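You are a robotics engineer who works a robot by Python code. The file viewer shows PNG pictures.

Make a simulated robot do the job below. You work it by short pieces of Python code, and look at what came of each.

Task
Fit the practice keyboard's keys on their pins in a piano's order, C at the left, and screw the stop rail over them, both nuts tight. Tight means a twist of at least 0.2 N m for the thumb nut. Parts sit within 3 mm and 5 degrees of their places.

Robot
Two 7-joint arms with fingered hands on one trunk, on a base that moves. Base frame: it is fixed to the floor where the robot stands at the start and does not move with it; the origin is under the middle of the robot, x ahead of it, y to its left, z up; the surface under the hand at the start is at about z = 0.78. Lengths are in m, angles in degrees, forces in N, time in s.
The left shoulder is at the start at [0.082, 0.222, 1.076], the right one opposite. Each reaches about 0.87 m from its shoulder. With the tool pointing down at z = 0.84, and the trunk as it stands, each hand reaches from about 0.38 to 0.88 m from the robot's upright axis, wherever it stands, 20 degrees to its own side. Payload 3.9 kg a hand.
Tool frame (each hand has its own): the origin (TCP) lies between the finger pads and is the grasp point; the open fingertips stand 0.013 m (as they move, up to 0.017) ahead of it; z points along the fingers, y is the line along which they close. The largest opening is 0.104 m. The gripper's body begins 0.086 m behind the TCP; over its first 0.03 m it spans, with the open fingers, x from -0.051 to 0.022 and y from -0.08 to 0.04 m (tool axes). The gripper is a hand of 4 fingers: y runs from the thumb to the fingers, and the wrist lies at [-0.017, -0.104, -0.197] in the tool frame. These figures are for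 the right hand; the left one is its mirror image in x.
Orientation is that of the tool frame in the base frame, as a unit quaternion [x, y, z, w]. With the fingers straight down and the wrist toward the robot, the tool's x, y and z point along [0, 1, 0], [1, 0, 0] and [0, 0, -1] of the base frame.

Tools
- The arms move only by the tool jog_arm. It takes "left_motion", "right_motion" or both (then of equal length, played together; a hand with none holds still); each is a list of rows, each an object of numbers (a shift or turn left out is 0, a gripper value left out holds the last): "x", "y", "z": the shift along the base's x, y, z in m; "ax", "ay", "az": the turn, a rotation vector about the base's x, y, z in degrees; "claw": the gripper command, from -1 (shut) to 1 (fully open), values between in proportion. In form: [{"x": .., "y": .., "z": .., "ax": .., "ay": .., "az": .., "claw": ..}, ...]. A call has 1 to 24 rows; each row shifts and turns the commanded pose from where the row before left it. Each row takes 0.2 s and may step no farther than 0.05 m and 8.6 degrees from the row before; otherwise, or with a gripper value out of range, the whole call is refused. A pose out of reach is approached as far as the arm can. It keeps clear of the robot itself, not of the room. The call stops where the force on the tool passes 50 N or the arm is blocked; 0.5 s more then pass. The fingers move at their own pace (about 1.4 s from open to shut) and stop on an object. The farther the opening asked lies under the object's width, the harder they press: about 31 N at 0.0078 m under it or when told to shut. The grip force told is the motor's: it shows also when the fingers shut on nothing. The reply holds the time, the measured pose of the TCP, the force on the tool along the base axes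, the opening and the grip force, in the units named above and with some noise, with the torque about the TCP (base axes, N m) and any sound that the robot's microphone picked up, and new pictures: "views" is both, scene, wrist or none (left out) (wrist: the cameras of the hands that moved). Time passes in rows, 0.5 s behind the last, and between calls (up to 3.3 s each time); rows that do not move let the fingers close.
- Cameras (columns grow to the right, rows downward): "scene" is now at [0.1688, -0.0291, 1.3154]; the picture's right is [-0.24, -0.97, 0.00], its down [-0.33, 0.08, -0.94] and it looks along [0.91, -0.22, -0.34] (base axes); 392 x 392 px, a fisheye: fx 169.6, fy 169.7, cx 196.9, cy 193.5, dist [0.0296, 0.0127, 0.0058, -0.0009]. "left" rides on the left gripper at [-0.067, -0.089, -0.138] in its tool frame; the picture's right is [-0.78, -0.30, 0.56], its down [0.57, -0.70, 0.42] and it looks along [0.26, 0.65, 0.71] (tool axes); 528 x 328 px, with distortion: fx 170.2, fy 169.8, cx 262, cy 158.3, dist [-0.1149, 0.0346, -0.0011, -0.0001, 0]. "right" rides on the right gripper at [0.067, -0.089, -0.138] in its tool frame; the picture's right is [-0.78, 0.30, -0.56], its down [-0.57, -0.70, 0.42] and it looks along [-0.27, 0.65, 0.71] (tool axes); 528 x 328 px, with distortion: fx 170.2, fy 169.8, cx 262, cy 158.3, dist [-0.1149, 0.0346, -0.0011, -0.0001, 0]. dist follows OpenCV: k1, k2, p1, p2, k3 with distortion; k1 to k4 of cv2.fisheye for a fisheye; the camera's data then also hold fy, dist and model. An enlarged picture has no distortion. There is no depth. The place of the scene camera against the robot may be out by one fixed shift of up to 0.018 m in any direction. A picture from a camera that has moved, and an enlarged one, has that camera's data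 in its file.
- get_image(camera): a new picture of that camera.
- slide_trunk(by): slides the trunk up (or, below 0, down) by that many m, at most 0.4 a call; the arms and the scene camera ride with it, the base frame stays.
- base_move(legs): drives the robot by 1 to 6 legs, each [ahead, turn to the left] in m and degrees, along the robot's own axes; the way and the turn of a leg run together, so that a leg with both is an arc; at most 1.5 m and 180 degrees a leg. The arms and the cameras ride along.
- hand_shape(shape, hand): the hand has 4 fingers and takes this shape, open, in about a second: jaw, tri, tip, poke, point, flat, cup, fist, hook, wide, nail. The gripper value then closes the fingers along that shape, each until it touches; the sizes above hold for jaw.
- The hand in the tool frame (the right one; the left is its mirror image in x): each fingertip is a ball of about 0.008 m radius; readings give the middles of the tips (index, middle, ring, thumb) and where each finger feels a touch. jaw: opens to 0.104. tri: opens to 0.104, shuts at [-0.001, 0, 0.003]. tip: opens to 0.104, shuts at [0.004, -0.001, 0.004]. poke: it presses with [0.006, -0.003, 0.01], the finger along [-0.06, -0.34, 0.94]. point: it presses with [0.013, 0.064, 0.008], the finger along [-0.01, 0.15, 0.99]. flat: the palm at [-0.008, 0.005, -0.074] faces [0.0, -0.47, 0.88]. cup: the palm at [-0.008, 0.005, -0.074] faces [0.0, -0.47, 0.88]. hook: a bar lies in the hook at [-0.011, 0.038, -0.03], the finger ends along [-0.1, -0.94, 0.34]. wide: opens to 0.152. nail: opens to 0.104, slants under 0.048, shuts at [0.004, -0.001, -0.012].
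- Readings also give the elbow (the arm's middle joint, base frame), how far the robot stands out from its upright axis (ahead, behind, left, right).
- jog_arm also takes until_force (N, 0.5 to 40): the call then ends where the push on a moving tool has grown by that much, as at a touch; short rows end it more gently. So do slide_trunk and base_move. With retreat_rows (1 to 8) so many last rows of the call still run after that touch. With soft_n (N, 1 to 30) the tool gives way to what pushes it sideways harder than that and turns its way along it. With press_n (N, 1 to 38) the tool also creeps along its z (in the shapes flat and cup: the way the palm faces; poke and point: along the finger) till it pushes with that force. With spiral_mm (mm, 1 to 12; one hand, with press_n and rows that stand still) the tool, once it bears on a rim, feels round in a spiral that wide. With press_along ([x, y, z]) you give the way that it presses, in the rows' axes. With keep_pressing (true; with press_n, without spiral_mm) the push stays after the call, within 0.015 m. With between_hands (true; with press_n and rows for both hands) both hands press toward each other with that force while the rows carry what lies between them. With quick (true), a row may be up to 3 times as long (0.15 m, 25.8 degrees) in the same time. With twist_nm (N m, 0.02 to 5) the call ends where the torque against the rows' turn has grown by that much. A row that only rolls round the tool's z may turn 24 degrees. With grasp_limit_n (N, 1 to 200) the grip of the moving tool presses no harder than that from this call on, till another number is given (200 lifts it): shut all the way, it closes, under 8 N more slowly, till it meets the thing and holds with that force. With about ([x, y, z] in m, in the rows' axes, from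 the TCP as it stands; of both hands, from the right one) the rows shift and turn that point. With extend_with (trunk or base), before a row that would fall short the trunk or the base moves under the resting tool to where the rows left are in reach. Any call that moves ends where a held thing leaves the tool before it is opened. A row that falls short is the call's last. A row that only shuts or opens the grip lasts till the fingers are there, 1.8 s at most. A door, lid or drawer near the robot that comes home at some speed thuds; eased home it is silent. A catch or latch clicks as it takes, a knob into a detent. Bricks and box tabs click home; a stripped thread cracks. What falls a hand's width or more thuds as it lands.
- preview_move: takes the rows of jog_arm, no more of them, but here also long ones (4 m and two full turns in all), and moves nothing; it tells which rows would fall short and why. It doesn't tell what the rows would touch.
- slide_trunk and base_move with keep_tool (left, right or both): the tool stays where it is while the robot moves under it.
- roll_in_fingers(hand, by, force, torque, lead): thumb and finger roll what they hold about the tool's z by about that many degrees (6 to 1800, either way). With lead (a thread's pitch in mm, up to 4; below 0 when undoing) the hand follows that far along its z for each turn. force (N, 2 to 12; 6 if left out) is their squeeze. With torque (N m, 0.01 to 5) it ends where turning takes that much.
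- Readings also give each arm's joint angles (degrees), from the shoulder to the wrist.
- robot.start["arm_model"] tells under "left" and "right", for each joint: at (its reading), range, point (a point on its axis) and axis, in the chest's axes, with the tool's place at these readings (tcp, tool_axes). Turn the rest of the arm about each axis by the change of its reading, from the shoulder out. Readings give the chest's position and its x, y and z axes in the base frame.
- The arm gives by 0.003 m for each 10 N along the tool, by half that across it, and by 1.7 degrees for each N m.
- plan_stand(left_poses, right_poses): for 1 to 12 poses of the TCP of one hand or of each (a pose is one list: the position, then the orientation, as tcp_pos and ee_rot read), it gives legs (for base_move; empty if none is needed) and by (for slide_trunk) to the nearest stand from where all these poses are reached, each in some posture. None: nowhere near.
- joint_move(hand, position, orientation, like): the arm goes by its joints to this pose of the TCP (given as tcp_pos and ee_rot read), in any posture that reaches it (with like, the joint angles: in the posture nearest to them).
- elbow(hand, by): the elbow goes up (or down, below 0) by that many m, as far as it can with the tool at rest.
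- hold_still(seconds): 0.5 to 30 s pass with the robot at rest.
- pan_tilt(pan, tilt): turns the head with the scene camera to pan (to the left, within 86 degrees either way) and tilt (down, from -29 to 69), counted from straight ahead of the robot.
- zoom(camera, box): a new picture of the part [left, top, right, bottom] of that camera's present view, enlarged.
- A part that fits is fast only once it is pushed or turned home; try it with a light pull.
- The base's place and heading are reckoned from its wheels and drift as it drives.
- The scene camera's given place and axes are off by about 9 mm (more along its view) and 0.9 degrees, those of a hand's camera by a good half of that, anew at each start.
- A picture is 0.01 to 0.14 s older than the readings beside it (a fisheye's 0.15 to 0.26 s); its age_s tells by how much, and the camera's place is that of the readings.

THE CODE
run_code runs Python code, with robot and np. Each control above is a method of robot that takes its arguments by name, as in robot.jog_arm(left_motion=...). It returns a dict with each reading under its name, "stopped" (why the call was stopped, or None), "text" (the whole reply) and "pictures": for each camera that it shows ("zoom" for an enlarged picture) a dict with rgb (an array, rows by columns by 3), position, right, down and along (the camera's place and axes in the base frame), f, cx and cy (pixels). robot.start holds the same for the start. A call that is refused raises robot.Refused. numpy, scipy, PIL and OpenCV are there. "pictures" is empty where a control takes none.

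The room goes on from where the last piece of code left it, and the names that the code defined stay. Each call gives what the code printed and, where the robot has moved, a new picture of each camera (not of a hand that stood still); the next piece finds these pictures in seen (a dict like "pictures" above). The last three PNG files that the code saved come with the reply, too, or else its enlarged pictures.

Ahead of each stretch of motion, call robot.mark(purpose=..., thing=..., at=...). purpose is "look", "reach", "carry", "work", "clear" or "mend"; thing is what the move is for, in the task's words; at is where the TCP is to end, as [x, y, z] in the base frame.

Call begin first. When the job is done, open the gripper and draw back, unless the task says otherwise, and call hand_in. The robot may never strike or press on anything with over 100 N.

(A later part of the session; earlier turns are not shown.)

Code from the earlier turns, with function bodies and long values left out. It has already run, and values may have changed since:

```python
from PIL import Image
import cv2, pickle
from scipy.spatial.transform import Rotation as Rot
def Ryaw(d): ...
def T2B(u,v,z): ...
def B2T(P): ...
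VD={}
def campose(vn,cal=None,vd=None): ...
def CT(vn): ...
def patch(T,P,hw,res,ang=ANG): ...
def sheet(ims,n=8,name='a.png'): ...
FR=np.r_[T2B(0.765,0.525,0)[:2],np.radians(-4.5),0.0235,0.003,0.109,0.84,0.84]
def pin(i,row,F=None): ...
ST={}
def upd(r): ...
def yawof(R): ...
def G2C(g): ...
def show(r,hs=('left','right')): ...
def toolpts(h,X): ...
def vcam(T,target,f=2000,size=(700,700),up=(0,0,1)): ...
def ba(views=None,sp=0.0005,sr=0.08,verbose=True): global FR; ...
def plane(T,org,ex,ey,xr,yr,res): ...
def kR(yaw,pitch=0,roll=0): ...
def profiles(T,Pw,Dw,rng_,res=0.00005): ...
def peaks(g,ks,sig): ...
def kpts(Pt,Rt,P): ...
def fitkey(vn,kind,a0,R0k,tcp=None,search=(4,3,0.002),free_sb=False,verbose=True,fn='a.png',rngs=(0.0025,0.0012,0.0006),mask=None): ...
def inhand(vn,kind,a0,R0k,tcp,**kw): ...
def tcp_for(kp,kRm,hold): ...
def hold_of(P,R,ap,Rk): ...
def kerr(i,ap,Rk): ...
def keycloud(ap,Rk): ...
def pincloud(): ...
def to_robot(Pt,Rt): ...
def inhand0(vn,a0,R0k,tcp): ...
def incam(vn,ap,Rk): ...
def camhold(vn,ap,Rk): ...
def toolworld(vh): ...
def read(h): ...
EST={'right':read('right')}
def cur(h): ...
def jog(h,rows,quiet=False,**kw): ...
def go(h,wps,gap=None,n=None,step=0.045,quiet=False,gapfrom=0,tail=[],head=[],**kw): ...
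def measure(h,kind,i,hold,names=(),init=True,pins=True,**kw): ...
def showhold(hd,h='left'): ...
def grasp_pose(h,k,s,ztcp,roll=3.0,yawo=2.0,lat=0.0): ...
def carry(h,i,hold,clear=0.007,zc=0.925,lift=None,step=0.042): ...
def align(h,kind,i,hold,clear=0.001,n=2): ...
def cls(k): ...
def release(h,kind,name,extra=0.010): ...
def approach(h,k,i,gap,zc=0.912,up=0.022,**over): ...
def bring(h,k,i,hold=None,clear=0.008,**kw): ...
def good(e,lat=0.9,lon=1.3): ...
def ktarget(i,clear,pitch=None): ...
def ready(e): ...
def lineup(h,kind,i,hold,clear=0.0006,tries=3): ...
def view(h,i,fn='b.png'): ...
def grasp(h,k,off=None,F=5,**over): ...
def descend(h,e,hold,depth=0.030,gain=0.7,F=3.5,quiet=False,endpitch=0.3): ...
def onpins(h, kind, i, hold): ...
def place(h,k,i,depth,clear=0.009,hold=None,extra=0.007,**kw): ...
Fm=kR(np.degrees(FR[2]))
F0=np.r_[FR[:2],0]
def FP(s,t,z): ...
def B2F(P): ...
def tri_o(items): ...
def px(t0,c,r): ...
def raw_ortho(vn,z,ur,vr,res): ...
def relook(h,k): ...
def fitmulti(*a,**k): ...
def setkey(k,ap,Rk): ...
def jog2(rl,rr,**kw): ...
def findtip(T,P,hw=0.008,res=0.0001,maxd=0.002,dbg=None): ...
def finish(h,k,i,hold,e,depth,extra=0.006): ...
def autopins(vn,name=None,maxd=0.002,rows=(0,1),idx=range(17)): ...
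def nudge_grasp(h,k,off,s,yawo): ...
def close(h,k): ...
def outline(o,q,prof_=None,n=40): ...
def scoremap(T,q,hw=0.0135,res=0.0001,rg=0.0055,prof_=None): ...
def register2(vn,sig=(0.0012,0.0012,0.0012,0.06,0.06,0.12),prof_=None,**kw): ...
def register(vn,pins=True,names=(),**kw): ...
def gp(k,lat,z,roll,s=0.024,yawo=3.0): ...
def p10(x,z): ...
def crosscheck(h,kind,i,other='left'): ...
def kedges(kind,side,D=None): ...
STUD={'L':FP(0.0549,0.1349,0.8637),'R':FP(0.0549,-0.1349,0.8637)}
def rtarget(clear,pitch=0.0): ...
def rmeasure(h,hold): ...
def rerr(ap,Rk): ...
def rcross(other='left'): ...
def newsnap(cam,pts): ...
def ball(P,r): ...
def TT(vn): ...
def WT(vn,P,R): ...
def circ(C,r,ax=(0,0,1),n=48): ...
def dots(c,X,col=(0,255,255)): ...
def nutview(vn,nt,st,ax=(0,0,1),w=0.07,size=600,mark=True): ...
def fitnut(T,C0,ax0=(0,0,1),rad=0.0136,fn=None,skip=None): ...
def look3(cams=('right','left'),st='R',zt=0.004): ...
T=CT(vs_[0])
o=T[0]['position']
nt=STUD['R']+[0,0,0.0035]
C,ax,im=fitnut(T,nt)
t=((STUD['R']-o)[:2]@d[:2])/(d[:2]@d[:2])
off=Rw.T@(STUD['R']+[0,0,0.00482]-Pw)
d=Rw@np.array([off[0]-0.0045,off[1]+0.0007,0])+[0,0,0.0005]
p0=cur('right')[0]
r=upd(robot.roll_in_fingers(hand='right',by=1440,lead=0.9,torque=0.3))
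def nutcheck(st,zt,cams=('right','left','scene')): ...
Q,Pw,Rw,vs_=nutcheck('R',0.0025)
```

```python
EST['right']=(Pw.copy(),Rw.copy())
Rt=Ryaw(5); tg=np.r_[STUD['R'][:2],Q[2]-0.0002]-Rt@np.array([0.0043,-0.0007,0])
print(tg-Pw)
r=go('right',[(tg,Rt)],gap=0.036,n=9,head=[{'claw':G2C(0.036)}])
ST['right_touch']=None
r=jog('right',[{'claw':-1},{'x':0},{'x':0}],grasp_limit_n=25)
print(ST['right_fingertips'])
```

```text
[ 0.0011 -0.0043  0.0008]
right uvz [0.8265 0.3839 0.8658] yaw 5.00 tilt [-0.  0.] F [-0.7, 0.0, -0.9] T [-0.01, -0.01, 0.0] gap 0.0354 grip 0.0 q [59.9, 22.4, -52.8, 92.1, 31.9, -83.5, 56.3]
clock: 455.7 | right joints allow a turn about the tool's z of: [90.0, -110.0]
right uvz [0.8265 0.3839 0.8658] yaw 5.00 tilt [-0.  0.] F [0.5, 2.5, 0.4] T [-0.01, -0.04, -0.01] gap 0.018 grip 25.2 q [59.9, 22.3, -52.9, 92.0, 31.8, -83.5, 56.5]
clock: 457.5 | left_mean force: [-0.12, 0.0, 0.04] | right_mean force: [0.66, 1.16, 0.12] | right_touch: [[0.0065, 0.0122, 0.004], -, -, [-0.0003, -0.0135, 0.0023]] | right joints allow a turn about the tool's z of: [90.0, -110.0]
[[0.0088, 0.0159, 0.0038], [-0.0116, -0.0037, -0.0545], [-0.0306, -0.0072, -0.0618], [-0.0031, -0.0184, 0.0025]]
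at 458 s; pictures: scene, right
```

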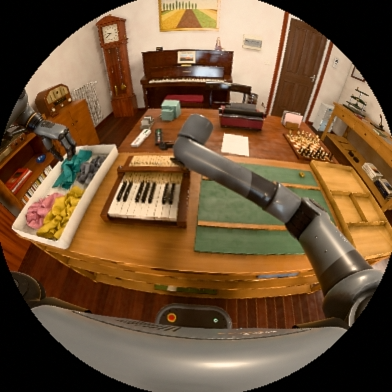

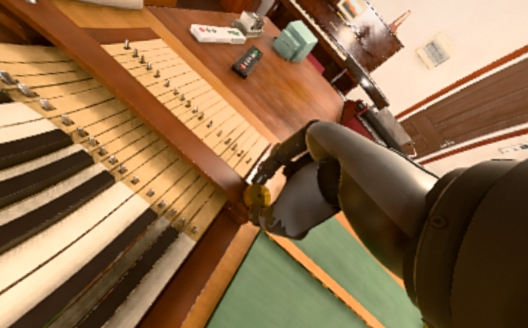

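```python
Q,Pw,Rw,vs_=nutcheck('R',0.0023,cams=('right','left'))
vA=vs_
ab=(Q-Pw); ab[2]=0
P,R=cur('right')
r=upd(robot.jog_arm(right_motion=[{'az':-3.0,'z':-0.00001} for _ in range(24)],about=list(map(float,ab)),twist_nm=0.3))
EST['right']=read('right'); show(r,('right',)); print(ST['right_fingertips'])
```

```text
r133 outlines front/rear [12, 16] of 30 median mm 0.13 shift [-0.12 -0.08  1.31] [ 0.04  0.03 -0.1 ]
l134 outlines front/rear [10, 1] of 13 median mm 0.24 shift [ 0.34 -0.7   1.17] [-0.01 -0.02 -0.05]
tool true [0.8644 0.2898 0.8657] minus est [-0.2393  1.9429 -0.1394] [ 0.3416 -0.127  -0.0378]
nut top [0.8642 0.2916 0.8655] tilt deg [ 0.49 -0.13] hole r 3.36 inliers 42 13
on axis [-0.0619 -0.0989  2.7057] in tool [ 0.0023 -0.0007 -0.0007]
nut top [0.8641 0.2916 0.8655] tilt deg [ 0.48 -0.16] hole r 3.37 inliers 42 13
on axis [-0.0629 -0.1004  2.7152] in tool [ 0.0023 -0.0007 -0.0007]
nut top [0.8642 0.2916 0.8655] tilt deg [ 0.46 -0.13] hole r 3.36 inliers 42 13
on axis [-0.0614 -0.0981  2.7126] in tool [ 0.0023 -0.0007 -0.0007]
right uvz [0.8218 0.3855 0.8654] yaw -66.57 tilt [ 0.27 -0.18] F [-0.8, 1.4, 0.3] T [0.01, 0.01, 0.05] gap 0.0185 grip 24.9 q [80.5, 6.9, -67.7, 63.2, 46.0, -113.1, 123.5]
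clock: 462.7 | right_touch: [[0.0067, 0.0118, 0.0044], -, -, [0.0025, -0.0143, 0.0027]] | right joints allow a turn about the tool's z of: [20.0, -180.0]
[[0.0088, 0.0159, 0.0038], [-0.0106, -0.0028, -0.0574], [-0.0302, -0.0038, -0.0637], [0.001, -0.0192, 0.0029]]
at 463 s; pictures: scene, right, n1.png
```

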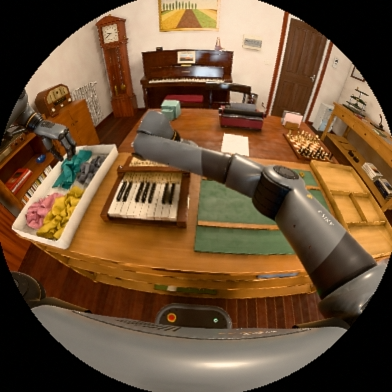

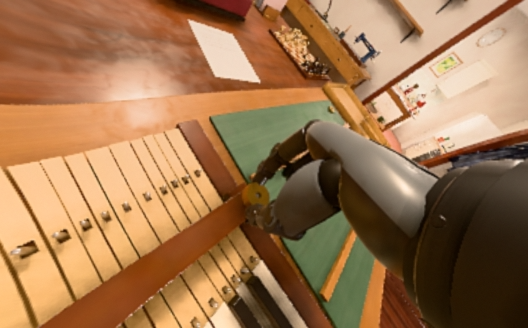

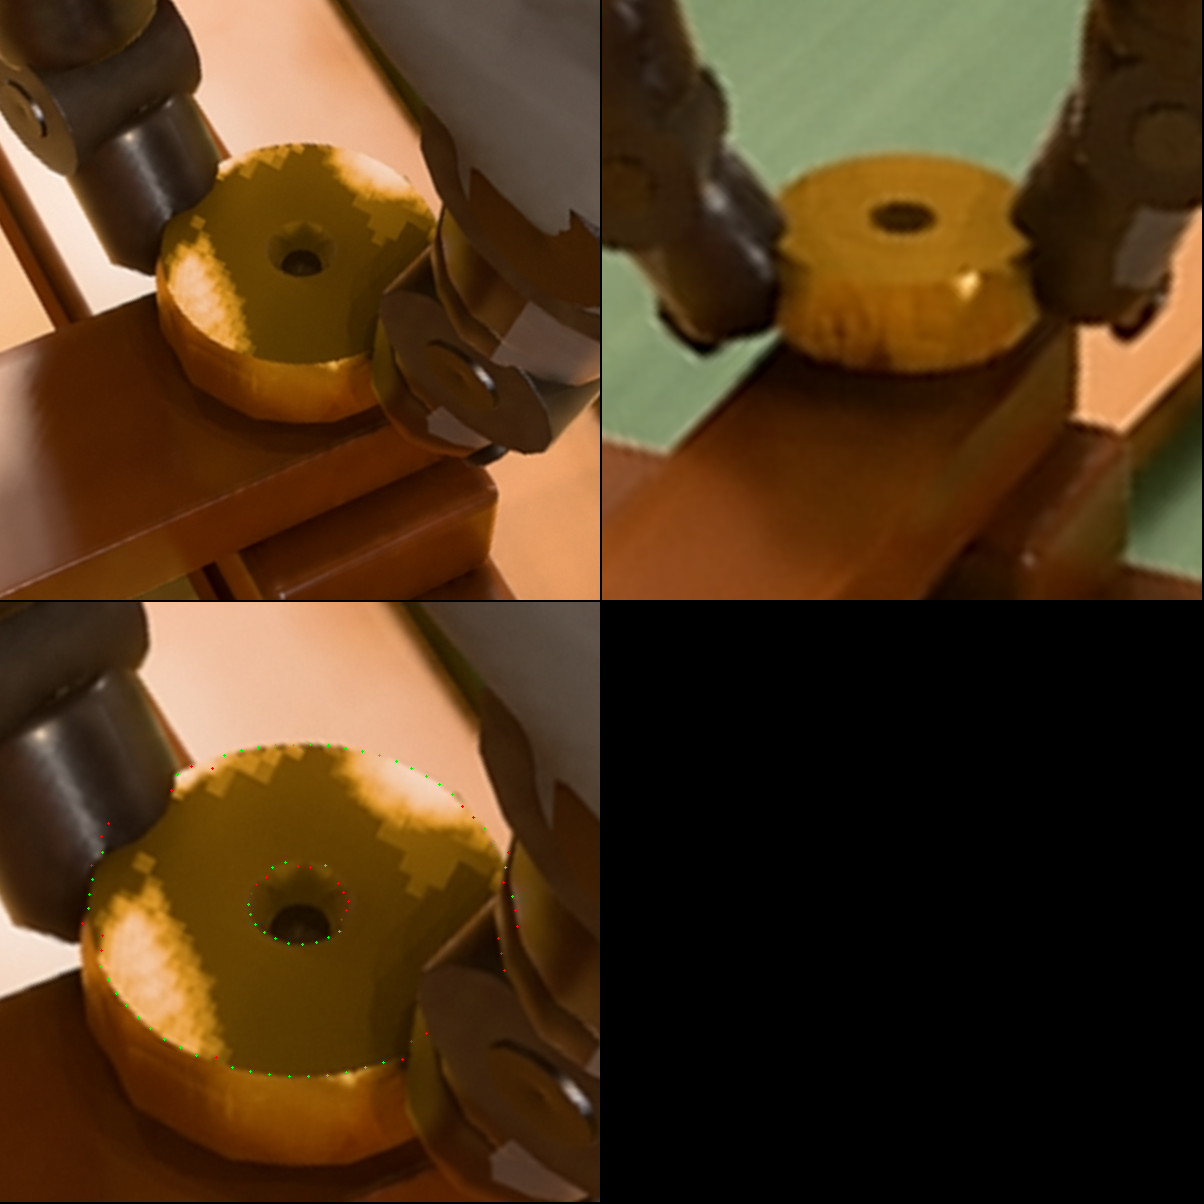

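```python
Q,Pw,Rw,vs_=nutcheck('R',0.002,cams=('right',))
def restroke(st,Pw,Rw,ztop,yaw0,grip=25):
    axp=np.r_[STUD[st][:2],Pw[2]]; y=yawof(Rw); n=int(np.ceil(abs(yaw0-y)/8.4))
    off=Rw.T@(axp-Pw); Rt=Rot.from_euler('z',yaw0-y,degrees=True).as_matrix()@Rw
    pin_=Rw@np.array([0.0043,-0.0007,0])          # the pinch's middle, from the TCP
    d=axp-(Pw+pin_); d[2]=(ztop-0.0004)-Pw[2]
    rows=[{'claw':G2C(0.036)}]*2+[dict(x=float(d[0]/n),y=float(d[1]/n),z=float(d[2]/n),az=float((yaw0-y)/n)) for _ in range(n)]
    r=upd(robot.jog_arm(right_motion=rows,about=list(map(float,pin_)))); EST['right']=read('right')
    print('back: F',ST['right_ft_force'],'stopped',r['stopped'],'shift',np.round(d*1e3,1),'q',ST['right_joint angles'])
    if r['stopped']: return r
    ST['right_touch']=None
    r=upd(robot.jog_arm(right_motion=[{'claw':-1},{'x':0}],grasp_limit_n=grip)); EST['right']=read('right'); show(r,('right',))
    return r
def twist(deg,n,nm=0.3,lead=1.25):
    P,R=read('right'); ab=R@np.array([0.0043,-0.0007,0])
    r=upd(robot.jog_arm(right_motion=[{'az':-deg,'z':-lead*1e-3*deg/360} for _ in range(n)],about=list(map(float,ab)),twist_nm=nm))
    EST['right']=read('right'); show(r,('right',)); print(ST['right_fingertips']); return r
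r=restroke('R',Pw,Rw,Q[2],55)
if not r['stopped']: r=twist(4.8,24)
```

```text
r135 outlines front/rear [5, 7] of 15 median mm 0.18 shift [0.27 0.33 0.07] [ 0.   -0.   -0.11]
tool true [0.8609 0.2891 0.865 ] minus est [ 0.6818 -0.8669 -0.4124] [0.0233 0.1123 0.0607]
nut top [0.8636 0.2908 0.8641] tilt deg [ 0.16 -0.  ] hole r 3.39 inliers 42 23
on axis [ 0.3083 -0.0725  2.0587] in tool [ 0.0039 -0.0014 -0.0008]
nut top [0.8636 0.2907 0.8641] tilt deg [0.17 0.03] hole r 3.39 inliers 42 23
on axis [ 0.3084 -0.0726  2.0588] in tool [ 0.0039 -0.0014 -0.0008]
nut top [0.8636 0.2907 0.864 ] tilt deg [0.18 0.05] hole r 3.39 inliers 41 23
on axis [ 0.3083 -0.0725  2.0563] in tool [ 0.0039 -0.0014 -0.0008]
back: F [0.4, 0.4, 0.2] stopped None shift [-0.9  0.6  0.4] q [77.2, 37.7, -68.5, 86.6, 83.3, -53.5, 2.3]
right uvz [0.8282 0.3858 0.8654] yaw 54.83 tilt [-0.11  0.03] F [-3.1, 2.9, 1.5] T [0.04, -0.02, -0.02] gap 0.0181 grip 24.7 q [77.1, 37.7, -68.6, 86.8, 83.1, -53.5, 2.7]
clock: 469.0 | left_mean force: [0.02, 0.0, -0.23] | right_mean force: [-0.87, 0.58, 0.07] | right_touch: [[0.007, 0.013, 0.004], -, -, [-0.0025, -0.0119, 0.0019]] | right joints allow a turn about the tool's z of: [140.0, -50.0]
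right uvz [0.8202 0.3845 0.8663] yaw -60.45 tilt [0.08 0.14] F [-0.7, 0.5, 0.5] T [-0.03, 0.03, 0.01] gap 0.0182 grip 25.0 q [85.0, 12.6, -75.0, 69.8, 54.6, -108.0, 123.5]
clock: 474.3 | right_touch: [[0.0069, 0.0128, 0.0048], -, -, [0.0021, -0.0137, 0.0035]] | right joints allow a turn about the tool's z of: [30.0, -170.0]
[[0.008, 0.0161, 0.0038], [-0.0114, -0.002, -0.0582], [-0.03, -0.0041, -0.0638], [-0.0007, -0.0189, 0.0029]]
at 474 s; pictures: scene, right, n1.png
```

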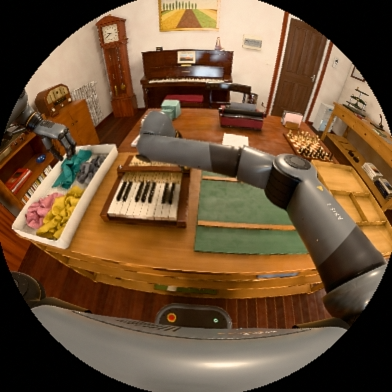

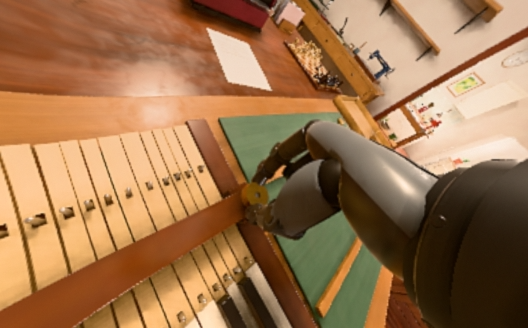

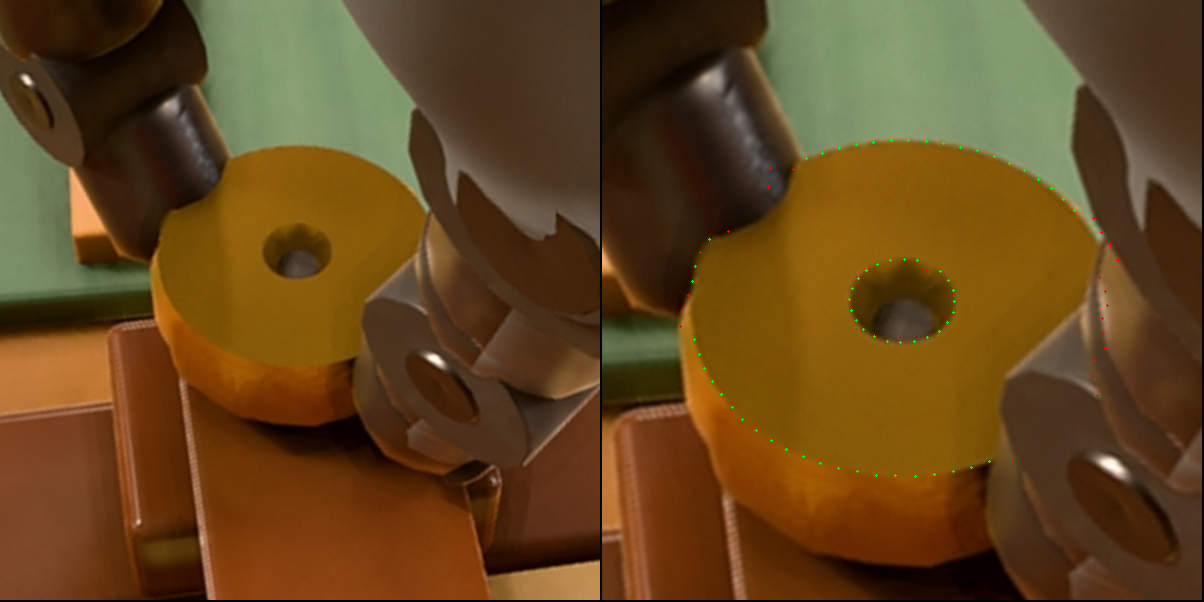

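```python
Q,Pw,Rw,vs_=nutcheck('R',0.0017,cams=('right',))
ims=[]
for vn_,zt in (('r125',0.0058),('r128',0.0048),('r130',0.0023),('r135',0.002),(vs_[0],0.0017)):
    T=CT(vn_); nt=STUD['R']+[0,0,zt]; d=np.linalg.norm(nt-T[0]['position'])
    c=vcam(T,nt,f=360*d/0.012,size=(360,360)); im=c['rgb'].astype(float); im=np.clip((im/ max(1,np.percentile(im,99)))**0.7*255,0,255).astype(np.uint8); ims.append(im)
sheet(ims,5,'n2.png')
```

```text
r136 outlines front/rear [4, 9] of 15 median mm 0.17 shift [ 0.74 -0.21  0.7 ] [-0.01 -0.01 -0.05]
tool true [0.8605 0.2887 0.8656] minus est [ 1.9508 -0.4625 -0.6905] [-0.1095 -0.0334 -0.1403]
nut top [0.8637 0.2908 0.8638] tilt deg [-0.1   0.07] hole r 3.39 inliers 42 24
on axis [ 0.2681 -0.0332  1.8378] in tool [ 0.0046 -0.0012  0.0001]
nut top [0.8637 0.2908 0.8639] tilt deg [-0.15  0.01] hole r 3.39 inliers 45 24
on axis [ 0.2624 -0.0325  1.8386] in tool [ 0.0046 -0.0012  0.0001]
nut top [0.8637 0.2908 0.8639] tilt deg [-0.11  0.04] hole r 3.39 inliers 43 24
on axis [ 0.2673 -0.0331  1.8391] in tool [ 0.0046 -0.0012  0.0001]
at 474 s; pictures: n1.png, n2.png
```

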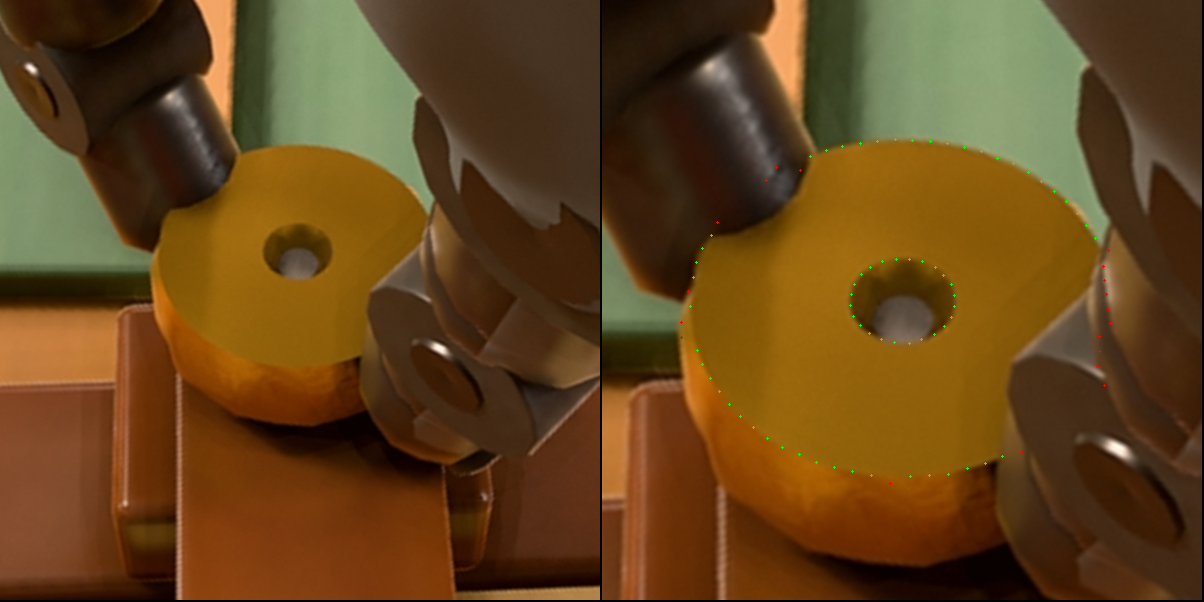

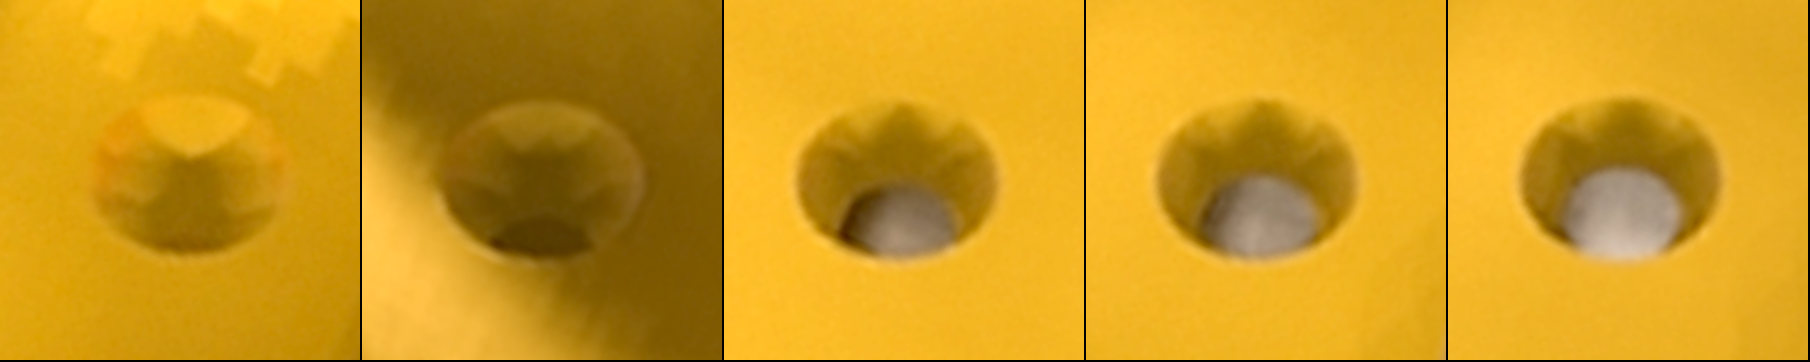

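```python
def regtool(st,zt):
    cl=np.vstack([pincloud(),ball(STUD[st]+[0,0,zt],0.022)])
    vn=newsnap('right',cl); register2(vn); Pw,Rw=toolworld(vn); return vn,Pw,Rw
zt=0.0018
for k in range(3):
    if k: vn_,Pw,Rw=regtool('R',zt)
    r=restroke('R',Pw,Rw,max(STUD['R'][2]+zt,0.8652),60,grip=22)
    if r['stopped']: break
    r=twist(7.2,17,lead=1.0); zt-=0.00034
    if r['stopped'] or abs(ST['right_ft_torque'][2])>0.12: break
```

```text
back: F [-0.1, 0.0, 0.2] stopped None shift [-0.2  0.6 -0.5] q [78.3, 36.9, -68.5, 83.7, 89.1, -54.1, -6.6]
right uvz [0.8289 0.3865 0.8666] yaw 60.20 tilt [-0.14 -0.08] F [-1.4, 0.7, -0.2] T [0.01, -0.03, -0.04] gap 0.0203 grip 21.6 q [78.2, 36.9, -68.6, 83.9, 88.9, -54.0, -6.2]
clock: 480.8 | left_mean force: [-0.12, -0.01, 0.14] | right_mean force: [-0.51, 0.43, 0.1] | right_touch: [[0.0067, 0.0124, 0.004], -, -, [-0.0008, -0.0131, 0.0029]] | right joints allow a turn about the tool's z of: [150.0, -50.0]
right uvz [0.8225 0.3844 0.8664] yaw -61.98 tilt [0.11 0.03] F [1.7, 2.7, -0.2] T [0.01, -0.02, 0.16] gap 0.0202 grip 21.7 q [86.4, 12.5, -77.3, 69.2, 57.4, -107.1, 125.7]
clock: 484.7 | right_touch: [[0.0067, 0.0127, 0.0039], -, -, [0.0002, -0.0127, 0.0021]] | right joints allow a turn about the tool's z of: [30.0, -180.0]
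[[0.0083, 0.0161, 0.004], [-0.0107, -0.0022, -0.0571], [-0.03, -0.0048, -0.0644], [-0.0024, -0.0178, 0.0012]]
at 485 s; pictures: scene
```

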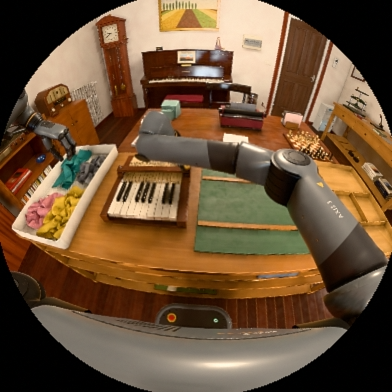

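```python
P,R=read('right'); ab=R@np.array([0.0040,-0.0007,0])
r=upd(robot.jog_arm(right_motion=[{'az':-2.0} for _ in range(12)],about=list(map(float,ab)),twist_nm=0.17,grasp_limit_n=28))
EST['right']=read('right'); show(r,('right',)); print(ST['right_fingertips'])
```

```text
right uvz [0.8233 0.387  0.8651] yaw -85.53 tilt [0.11 0.  ] F [0.2, 2.4, -0.7] T [0.03, 0.03, 0.25] gap 0.0187 grip 27.8 q [96.8, 1.7, -87.5, 47.0, 78.9, -108.7, 139.9]
clock: 488.2 | right_touch: [[0.0072, 0.0117, 0.0049], -, -, [0.0, -0.0141, 0.0015]] | right joints allow a turn about the tool's z of: [0.0, -200.0]
[[0.0083, 0.0161, 0.004], [-0.0107, -0.0022, -0.0571], [-0.03, -0.0048, -0.0644], [-0.0025, -0.0192, 0.0018]]
at 488 s; pictures: scene, right
```

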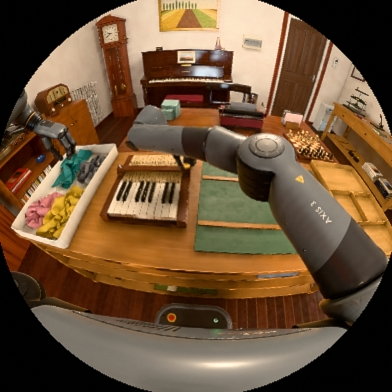

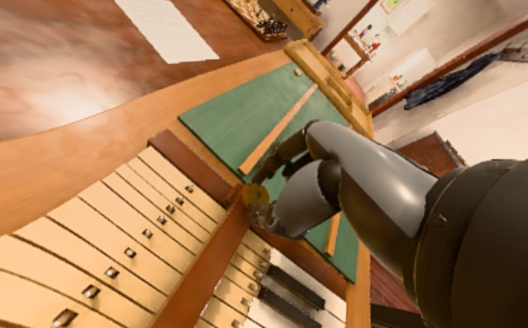

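```python
Q,Pw,Rw,vs_=nutcheck('R',0.0013,cams=('right',)); vB=vs_[0]
r=restroke('R',Pw,Rw,0.8652,15,grip=28)
if not r['stopped']:
    r=twist(3.0,22,nm=0.33,lead=0.5)
```

```text
r137 outlines front/rear [4, 7] of 12 median mm 0.22 shift [-0.71  0.63  1.33] [ 0.    0.03 -0.03]
tool true [0.8602 0.2901 0.8649] minus est [-1.6359 -1.1543 -0.2041] [-0.1769  0.0042 -0.0814]
nut top [0.8633 0.2912 0.8637] tilt deg [-0.29 -0.24] hole r 3.37 inliers 43 14
on axis [ 0.1742 -0.1108  1.172 ] in tool [ 0.0038 -0.0015  0.    ]
nut top [0.8633 0.2912 0.8637] tilt deg [-0.26 -0.24] hole r 3.38 inliers 43 14
on axis [ 0.1753 -0.1115  1.1723] in tool [ 0.0038 -0.0015  0.    ]
nut top [0.8633 0.2912 0.8638] tilt deg [-0.35 -0.24] hole r 3.37 inliers 43 14
on axis [ 0.1694 -0.1078  1.1717] in tool [ 0.0037 -0.0015  0.    ]
back: F [0.5, -0.2, -0.5] stopped None shift [-0.8  0.9 -0.1] q [92.4, 40.3, -92.2, 97.1, 60.7, -53.1, 69.6]
right uvz [0.8237 0.385  0.8651] yaw 14.22 tilt [-0.11  0.23] F [-1.0, 1.7, 0.2] T [0.0, 0.04, -0.1] gap 0.0227 grip 28.1 q [92.4, 40.3, -92.2, 97.1, 60.6, -53.2, 70.1]
clock: 493.8 | left_mean force: [0.01, 0.06, -0.13] | right_mean force: [-0.14, 0.44, 0.15] | right_touch: [[0.0066, 0.0127, 0.0031], -, -, [-0.0014, -0.0126, 0.0018]] | right joints allow a turn about the tool's z of: [100.0, -100.0]
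STOPPED stopped in row 13 (right hand): the held thing left the tool; the commanded pose is now the measured one
right uvz [0.8242 0.389  0.87  ] yaw -18.55 tilt [0.58 0.56] F [2.0, 7.5, -0.8] T [0.06, -0.06, 0.01] gap 0.0 grip 26.5 q [94.7, 31.4, -91.4, 92.5, 59.4, -75.7, 101.0]
clock: 497.9 | right joints allow a turn about the tool's z of: [70.0, -130.0] | stopped in row 13 (right hand): the held thing left the tool; the commanded pose is now the measured one
[[0.0073, 0.0051, 0.0036], [-0.0109, -0.0038, -0.0472], [-0.0304, -0.0073, -0.0555], [0.0031, -0.0022, 0.0018]]
at 498 s; pictures: scene, right, n1.png
```

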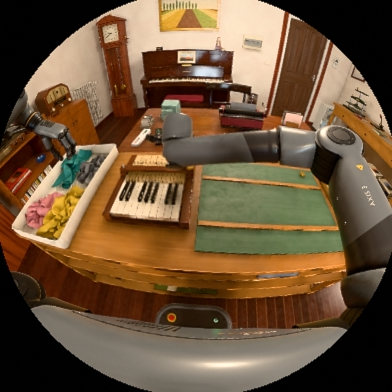

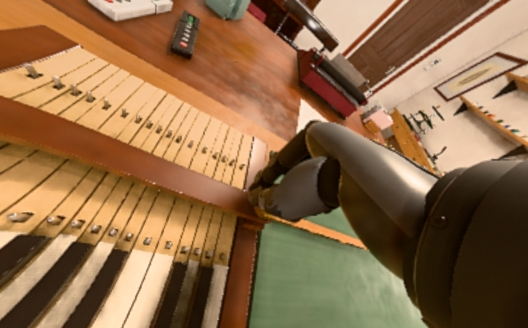

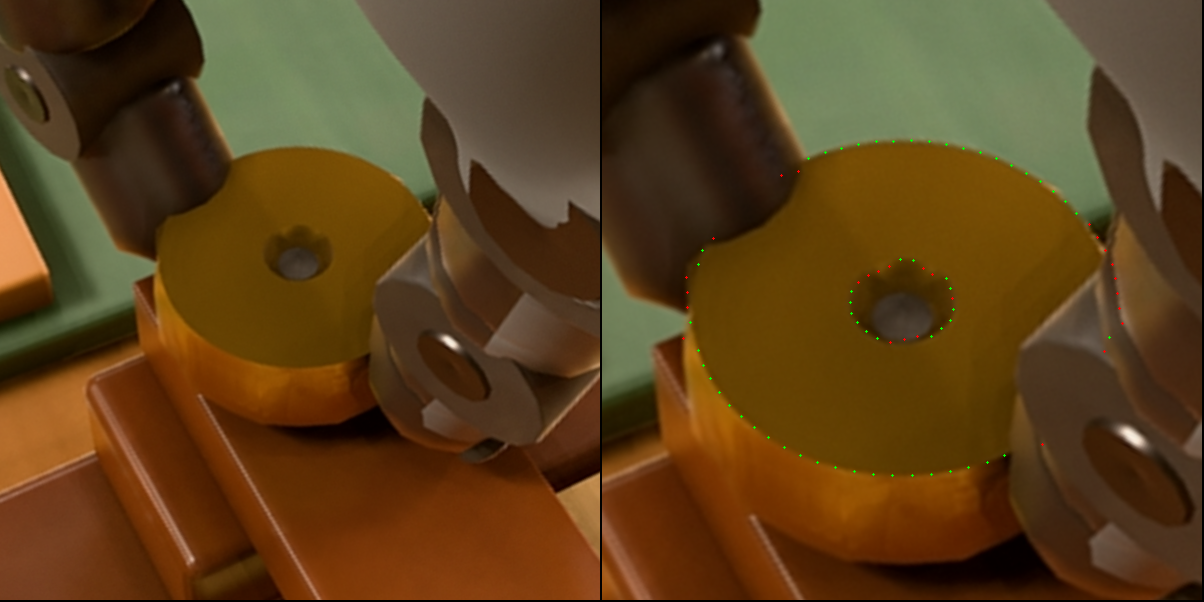

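```python
vs_,Pw,Rw=look3(('right','left','scene'),'R',0.0015)
nt=STUD['R']+[0,0,0.0015]
sheet([nutview(v_,nt,nt-[0,0,0.004],mark=False,w=0.09) for v_ in vs_],3,'n1.png')
print(Rw.T@(nt-Pw))
```

```text
r138 outlines front/rear [1, 3] of 10 median mm 0.35 shift [ 2.24 -0.49  2.99] [-0.01 -0.03  0.  ]
l139 outlines front/rear [1, 2] of 6 median mm 0.29 shift [-0.72  0.04  1.08] [-0.02 -0.02 -0.06]
s140 outlines front/rear [2, 0] of 4 median mm 0.25 shift [0.67 0.24 1.2 ] [ 0.02 -0.04 -0.01]
tool true [0.8644 0.2934 0.873 ] minus est [1.4962 0.2206 3.0077] [-0.1872  0.0303  0.0393]
[-0.0016 -0.0004  0.0078]
at 498 s; pictures: n1.png
```

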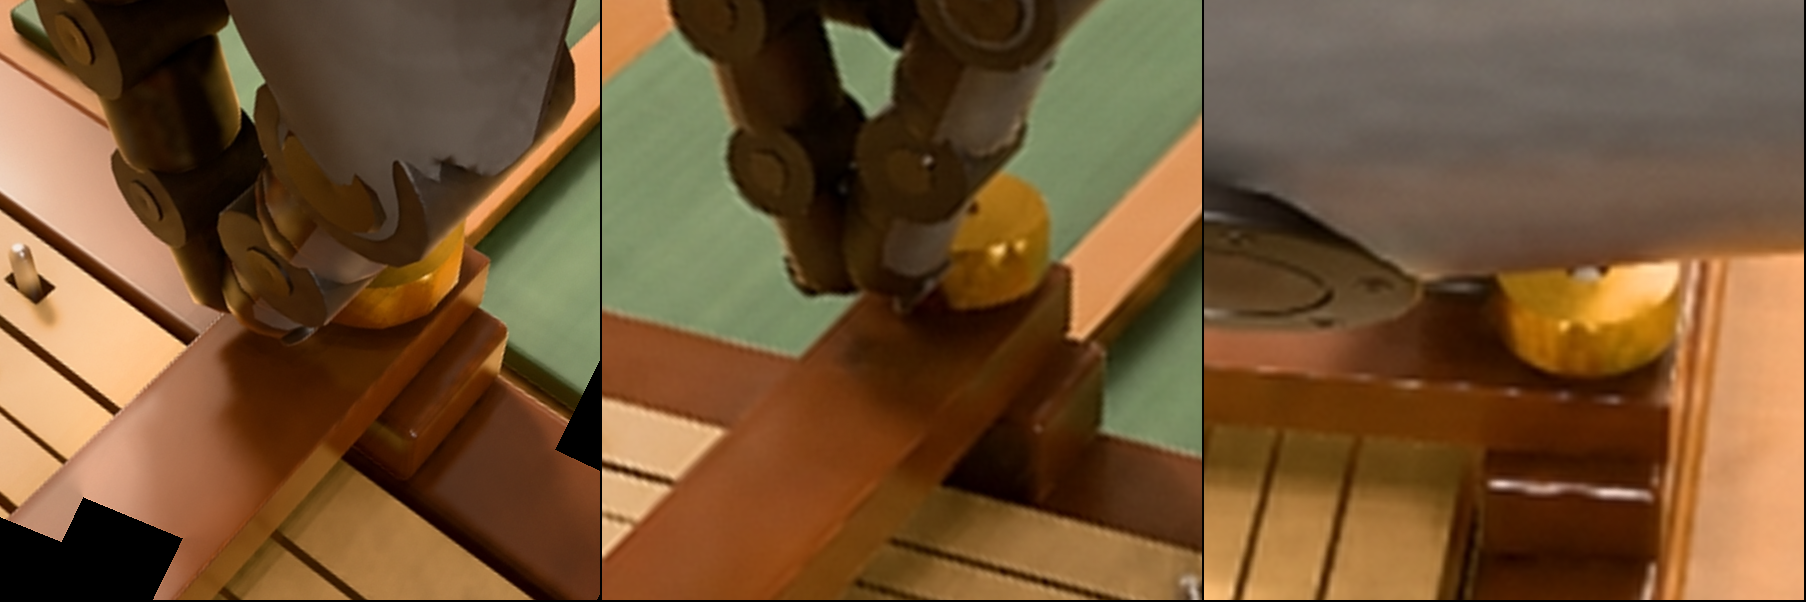

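```python
reg=np.array([T2B(u,v,0.835) for u in np.arange(0.58,0.93,0.02) for v in np.arange(0.32,0.72,0.02)])
vs=newsnap('scene',reg); vr=newsnap('right',reg); vl=newsnap('left',reg)
ims=[]
for v_ in (vs,vr,vl):
    c0=T2B(0.76,0.52,0.8384); hw=0.2; res=0.0006
    im=patch(CT(v_),c0,hw,res)
    for q in [pin(i,j) for i in range(17) for j in (0,1)]:
        t=B2T(q)-B2T(c0); cv2.circle(im,(int((hw-t[1])/res),int((hw-t[0])/res)),2,(0,0,255),-1)
    ims.append(im)
sheet(ims,3,'n1.png')
```

```text
at 498 s; pictures: none, as the robot has not moved
```

View /workdir/runs/start0/n1.png

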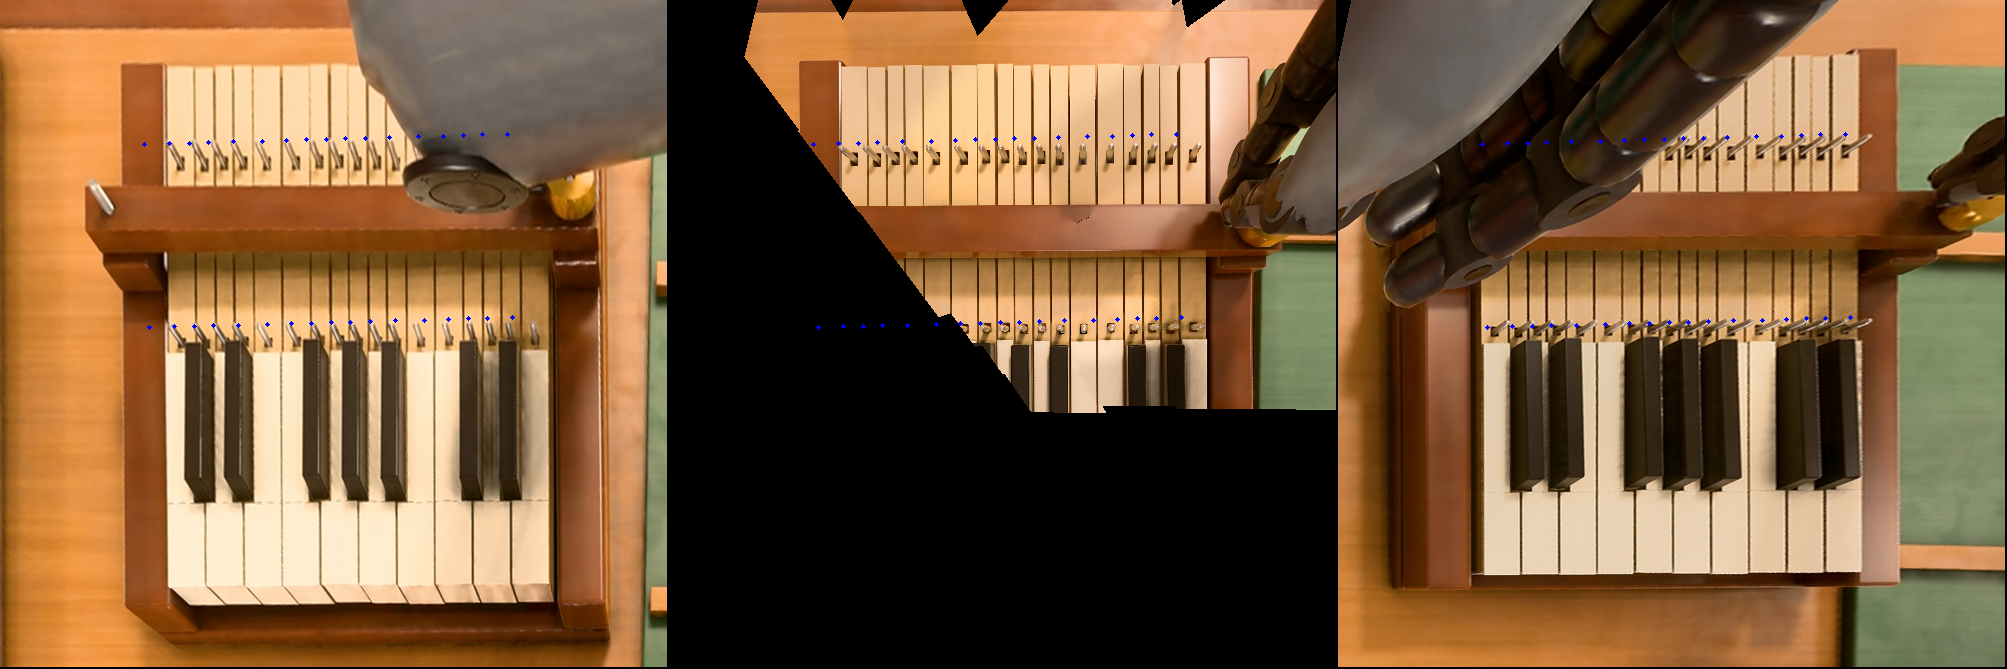

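```python
FR_ORIG=FR.copy(); STUD_ORIG={k:v.copy() for k,v in STUD.items()}; F0_ORIG=F0.copy(); Fm_ORIG=Fm.copy()
def moveframe(piv,d,deg):
    global FR,F0,Fm
    Rz=Rot.from_euler('z',deg,degrees=True).as_matrix(); piv=np.r_[piv[:2],0]; d=np.r_[d[:2],0]
    mv=lambda P: piv+d+Rz@(np.asarray(P)-piv)
    FR=FR.copy(); FR[:2]=mv(np.r_[FR[:2],0])[:2]; FR[2]+=np.radians(deg); F0=mv(F0); Fm=Rz@Fm
    for k in STUD: STUD[k]=mv(STUD[k])
moveframe(pin(0,0),T2B(-0.0006,-0.0128,0),-1.4)
for it in range(3):
    out=[]
    for v_ in (vs,vr):
        register2(v_,sig=(0.003,0.003,0.0012,0.06,0.06,1.0)); out.append(VD[v_].copy())
    # the turn found for the cameras belongs to the frame
    c=pincloud().mean(0); dy=np.mean([np.degrees(o[5]) for o in out]); ds=[]
    for v_,o in zip((vs,vr),out):
        pc=campose(v_,None,np.zeros(6))[1]; ds.append(o[:3]+np.cross(o[3:],c-pc))
    d=-np.mean(ds,0); print('frame corr',d*1e3,-dy); moveframe(c,d,-dy)
for v_ in (vs,vr,vl): register2(v_)
print('stud shifts mm',{k:np.round(B2T(STUD[k]-STUD_ORIG[k])*1e3,1) for k in STUD},'turn',np.degrees(FR[2]-FR_ORIG[2]))
Pw,Rw=toolworld(vr); print(Pw,read('right')[0],'stud in tool',Rw.T@(STUD['R']+[0,0,0.0015]-Pw))
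```

```text
s141 outlines front/rear [9, 4] of 22 median mm 0.25 shift [-3.33  0.93  1.34] [-0.   -0.03 -0.17]
r142 outlines front/rear [3, 14] of 20 median mm 0.13 shift [-1.05 -1.27  1.46] [ 0.05 -0.01 -0.19]
frame corr [ 1.8365  0.9593 -1.5328] 0.1817896011288862
s141 outlines front/rear [12, 8] of 25 median mm 0.19 shift [-2.45  0.33  1.92] [ 0.01 -0.06 -0.04]
r142 outlines front/rear [8, 15] of 27 median mm 0.14 shift [ 0.83 -0.24  1.5 ] [ 0.02 -0.01 -0.09]
frame corr [ 0.496   0.1096 -2.0107] 0.06521823170544686
s141 outlines front/rear [11, 8] of 24 median mm 0.16 shift [-1.87 -0.17  1.9 ] [ 0.01 -0.07  0.02]
r142 outlines front/rear [8, 15] of 27 median mm 0.12 shift [ 1.34 -0.26  1.51] [ 0.04 -0.01 -0.03]
frame corr [ 0.0246  0.0133 -2.031 ] 0.0023667023139136243
s141 outlines front/rear [10, 8] of 23 median mm 0.18 shift [-1.28 -0.12  1.81] [ 0.03 -0.04  0.01]
r142 outlines front/rear [8, 16] of 26 median mm 0.12 shift [ 1.34 -0.24  1.49] [ 0.04 -0.02 -0.03]
l143 outlines front/rear [10, 3] of 15 median mm 0.12 shift [-1.09 -0.68  0.3 ] [-0.    0.04 -0.09]
stud shifts mm {'L': array([  1.7, -12.8,   0. ]), 'R': array([ -3.7, -12.9,   0. ])} turn -1.1506254648517533
[0.8634 0.2938 0.8714] [0.8629 0.2932 0.87  ] stud in tool [-0.015  -0.0003  0.0061]
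at 498 s; pictures: none, as the robot has not moved
```

```python
EST['right']=(Pw.copy(),Rw.copy())
TRI=np.array([-0.001,0.0005,0.0])
Rt=Ryaw(15); tg=np.r_[STUD['R'][:2],0.8650]-Rt@TRI
robot.mark(purpose='mend',thing='thumb nut',at=list(map(float,tg)))
up=Pw+Rw@np.array([0.003,0,0])+[0,0,0.012]
r=go('right',[(up,None,0.006),(np.r_[tg[:2],0.892],Rt)],n=7)
r=upd(robot.hand_shape(shape='tri',hand='right')); show(r,('right',))
vn_,Pw,Rw=regtool('R',0.0015); print(Pw-cur('right')[0], np.degrees(Rot.from_matrix(Rw@Rt.T).as_rotvec()))
C,ax,im=fitnut(CT(vn_),STUD['R']+[0,0,0.0015]); o=CT(vn_)[0]['position']; d=C-o; Qz=o+d*(0.8652-o[2])/d[2]; print('nut at seat height minus stud',(Qz-STUD['R'])*1e3)
Image.fromarray(im).save('n1.png')
```

```text
estimate reset; off by [-2.1 -2.5 -2.5]
right uvz [0.8186 0.3731 0.8895] yaw 14.95 tilt [-0.19 -0.43] F [-0.1, -0.3, -0.3] T [-0.02, -0.05, 0.0] gap 0.0 grip 28.0 q [93.5, 43.7, -89.8, 100.4, 63.2, -55.8, 67.2]
clock: 499.8 | right joints allow a turn about the tool's z of: [110.0, -100.0]
right uvz [0.8186 0.3731 0.8895] yaw 14.95 tilt [-0.19 -0.43] F [-0.1, 0.4, -0.5] T [-0.01, 0.01, 0.01] gap 0.0948 grip 0.0 q [93.6, 43.7, -89.8, 100.3, 63.2, -55.9, 67.3]
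clock: 500.7
r144 outlines front/rear [9, 0] of 10 median mm 0.17 shift [0.34 3.58 1.8 ] [ 0.02 -0.01  0.17]
[0.001  0.0036 0.0014] [-0.4786  0.1168 -0.1011]
nut top [0.8579 0.279  0.8658] tilt deg [0.75 0.48] hole r 3.33 inliers 68 19
nut at seat height minus stud [-0.2121 -0.8664  1.5   ]
at 502 s; pictures: scene, right, n1.png
```

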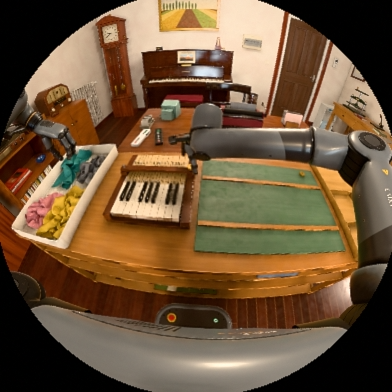

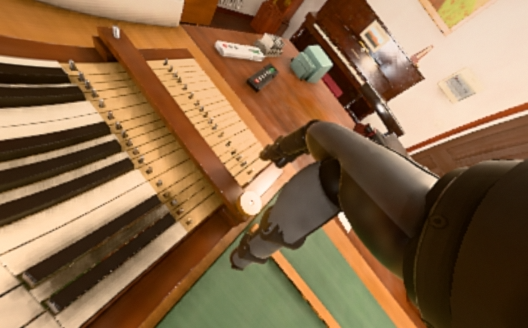

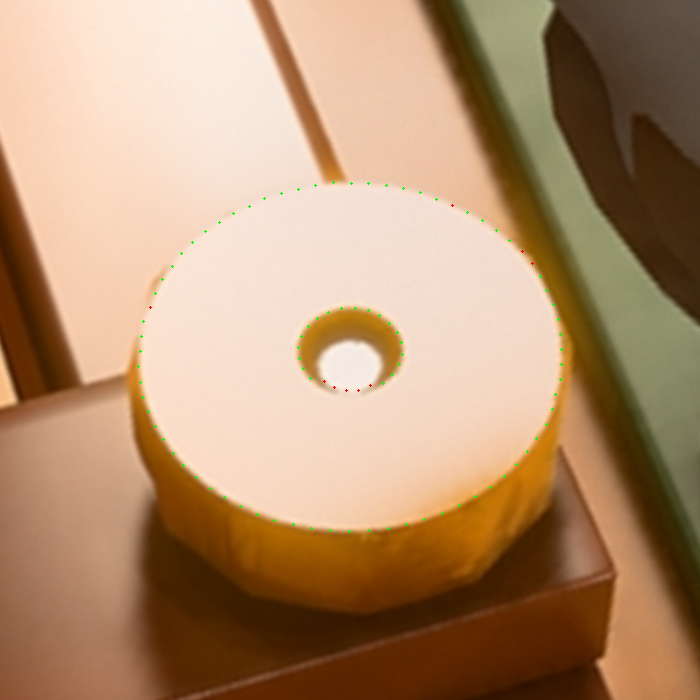

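```python
def refitframe(views,iters=3):
    for it in range(iters):
        out=[];use=[]
        for v_ in views:
            register2(v_,sig=(0.003,0.003,0.0012,0.06,0.06,1.0))
            if register.n>=6: out.append(VD[v_].copy()); use.append(v_)
        c=pincloud().mean(0); dy=np.mean([np.degrees(o[5]) for o in out]); ds=[]
        for v_,o in zip(use,out):
            pc=campose(v_,None,np.zeros(6))[1]; ds.append(o[:3]+np.cross(o[3:],c-pc))
        d=-np.mean(ds,0); print('frame corr',d*1e3,-dy); moveframe(c,d,-dy)
    for v_ in views: register2(v_)
    print('stud shifts mm',{k:np.round(B2T(STUD[k]-STUD_ORIG[k])*1e3,1) for k in STUD},'turn',np.degrees(FR[2]-FR_ORIG[2]))
cl=np.vstack([pincloud(),ball(STUD['R'],0.022)])
vr=newsnap('right',cl); vs=newsnap('scene',cl); vl=newsnap('left',cl)
moveframe(pincloud().mean(0),[-0.0005,-0.003,0],-0.3)
refitframe([vr,vs,vl])
Pw,Rw=toolworld(vr); print(Pw,read('right')[0])
C,ax,im=fitnut(CT(vr),STUD['R']+[0,0,0.0015]); o=CT(vr)[0]['position']; d=C-o; Qz=o+d*(0.8652-o[2])/d[2]; print('nut at seat height minus stud',(Qz-STUD['R'])*1e3,'in tool',Rw.T@(Qz-Pw))
```

```text
r145 outlines front/rear [13, 16] of 30 median mm 0.12 shift [-0.08  1.38  1.48] [-0.    0.01  0.07]
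s146 outlines front/rear [12, 11] of 26 median mm 0.18 shift [-0.18  0.19  1.04] [-0.02 -0.04  0.09]
l147 outlines front/rear [10, 2] of 13 median mm 0.13 shift [-0.2   0.85 -0.08] [ 0.01 -0.   -0.18]
frame corr [ 0.5406 -0.904  -0.9047] 0.00489019856348008
r145 outlines front/rear [14, 17] of 33 median mm 0.14 shift [0.44 0.48 1.43] [0.   0.   0.08]
s146 outlines front/rear [13, 11] of 26 median mm 0.20 shift [ 0.42 -0.8   1.15] [-0.01 -0.03  0.1 ]
l147 outlines front/rear [9, 3] of 14 median mm 0.19 shift [ 0.46 -0.09 -0.07] [ 0.01  0.   -0.19]
frame corr [-0.0021  0.005  -0.8863] 0.005222932735279573
r145 outlines front/rear [15, 17] of 32 median mm 0.12 shift [0.48 0.48 1.44] [0.   0.   0.08]
s146 outlines front/rear [13, 11] of 27 median mm 0.20 shift [ 0.36 -0.8   1.16] [-0.01 -0.03  0.1 ]
l147 outlines front/rear [9, 3] of 14 median mm 0.19 shift [ 0.46 -0.09 -0.07] [ 0.01  0.   -0.19]
frame corr [-0.0001 -0.0001 -0.9045] 0.0022821494003058365
r145 outlines front/rear [15, 17] of 32 median mm 0.12 shift [0.48 0.44 1.47] [0.   0.   0.09]
s146 outlines front/rear [13, 10] of 27 median mm 0.20 shift [ 0.22 -0.56  1.21] [-0.02 -0.04  0.08]
l147 outlines front/rear [7, 2] of 14 median mm 0.16 shift [ 0.   -0.16 -0.07] [ 0.   -0.   -0.12]
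stud shifts mm {'L': array([  2.8, -16.7,  -0. ]), 'R': array([ -3.9, -16.8,  -0. ])} turn -1.438230184152687
[0.8567 0.2782 0.8906] [0.8557 0.278  0.8899]
nut top [0.8583 0.2755 0.865 ] tilt deg [0.56 0.81] hole r 3.33 inliers 71 19
nut at seat height minus stud [ 0.3699 -0.2756  1.5   ] in tool [-0.0027  0.0009  0.0254]
at 506 s; pictures: 2085_zoom.png, 2087_zoom.png, 2088_zoom.png
```

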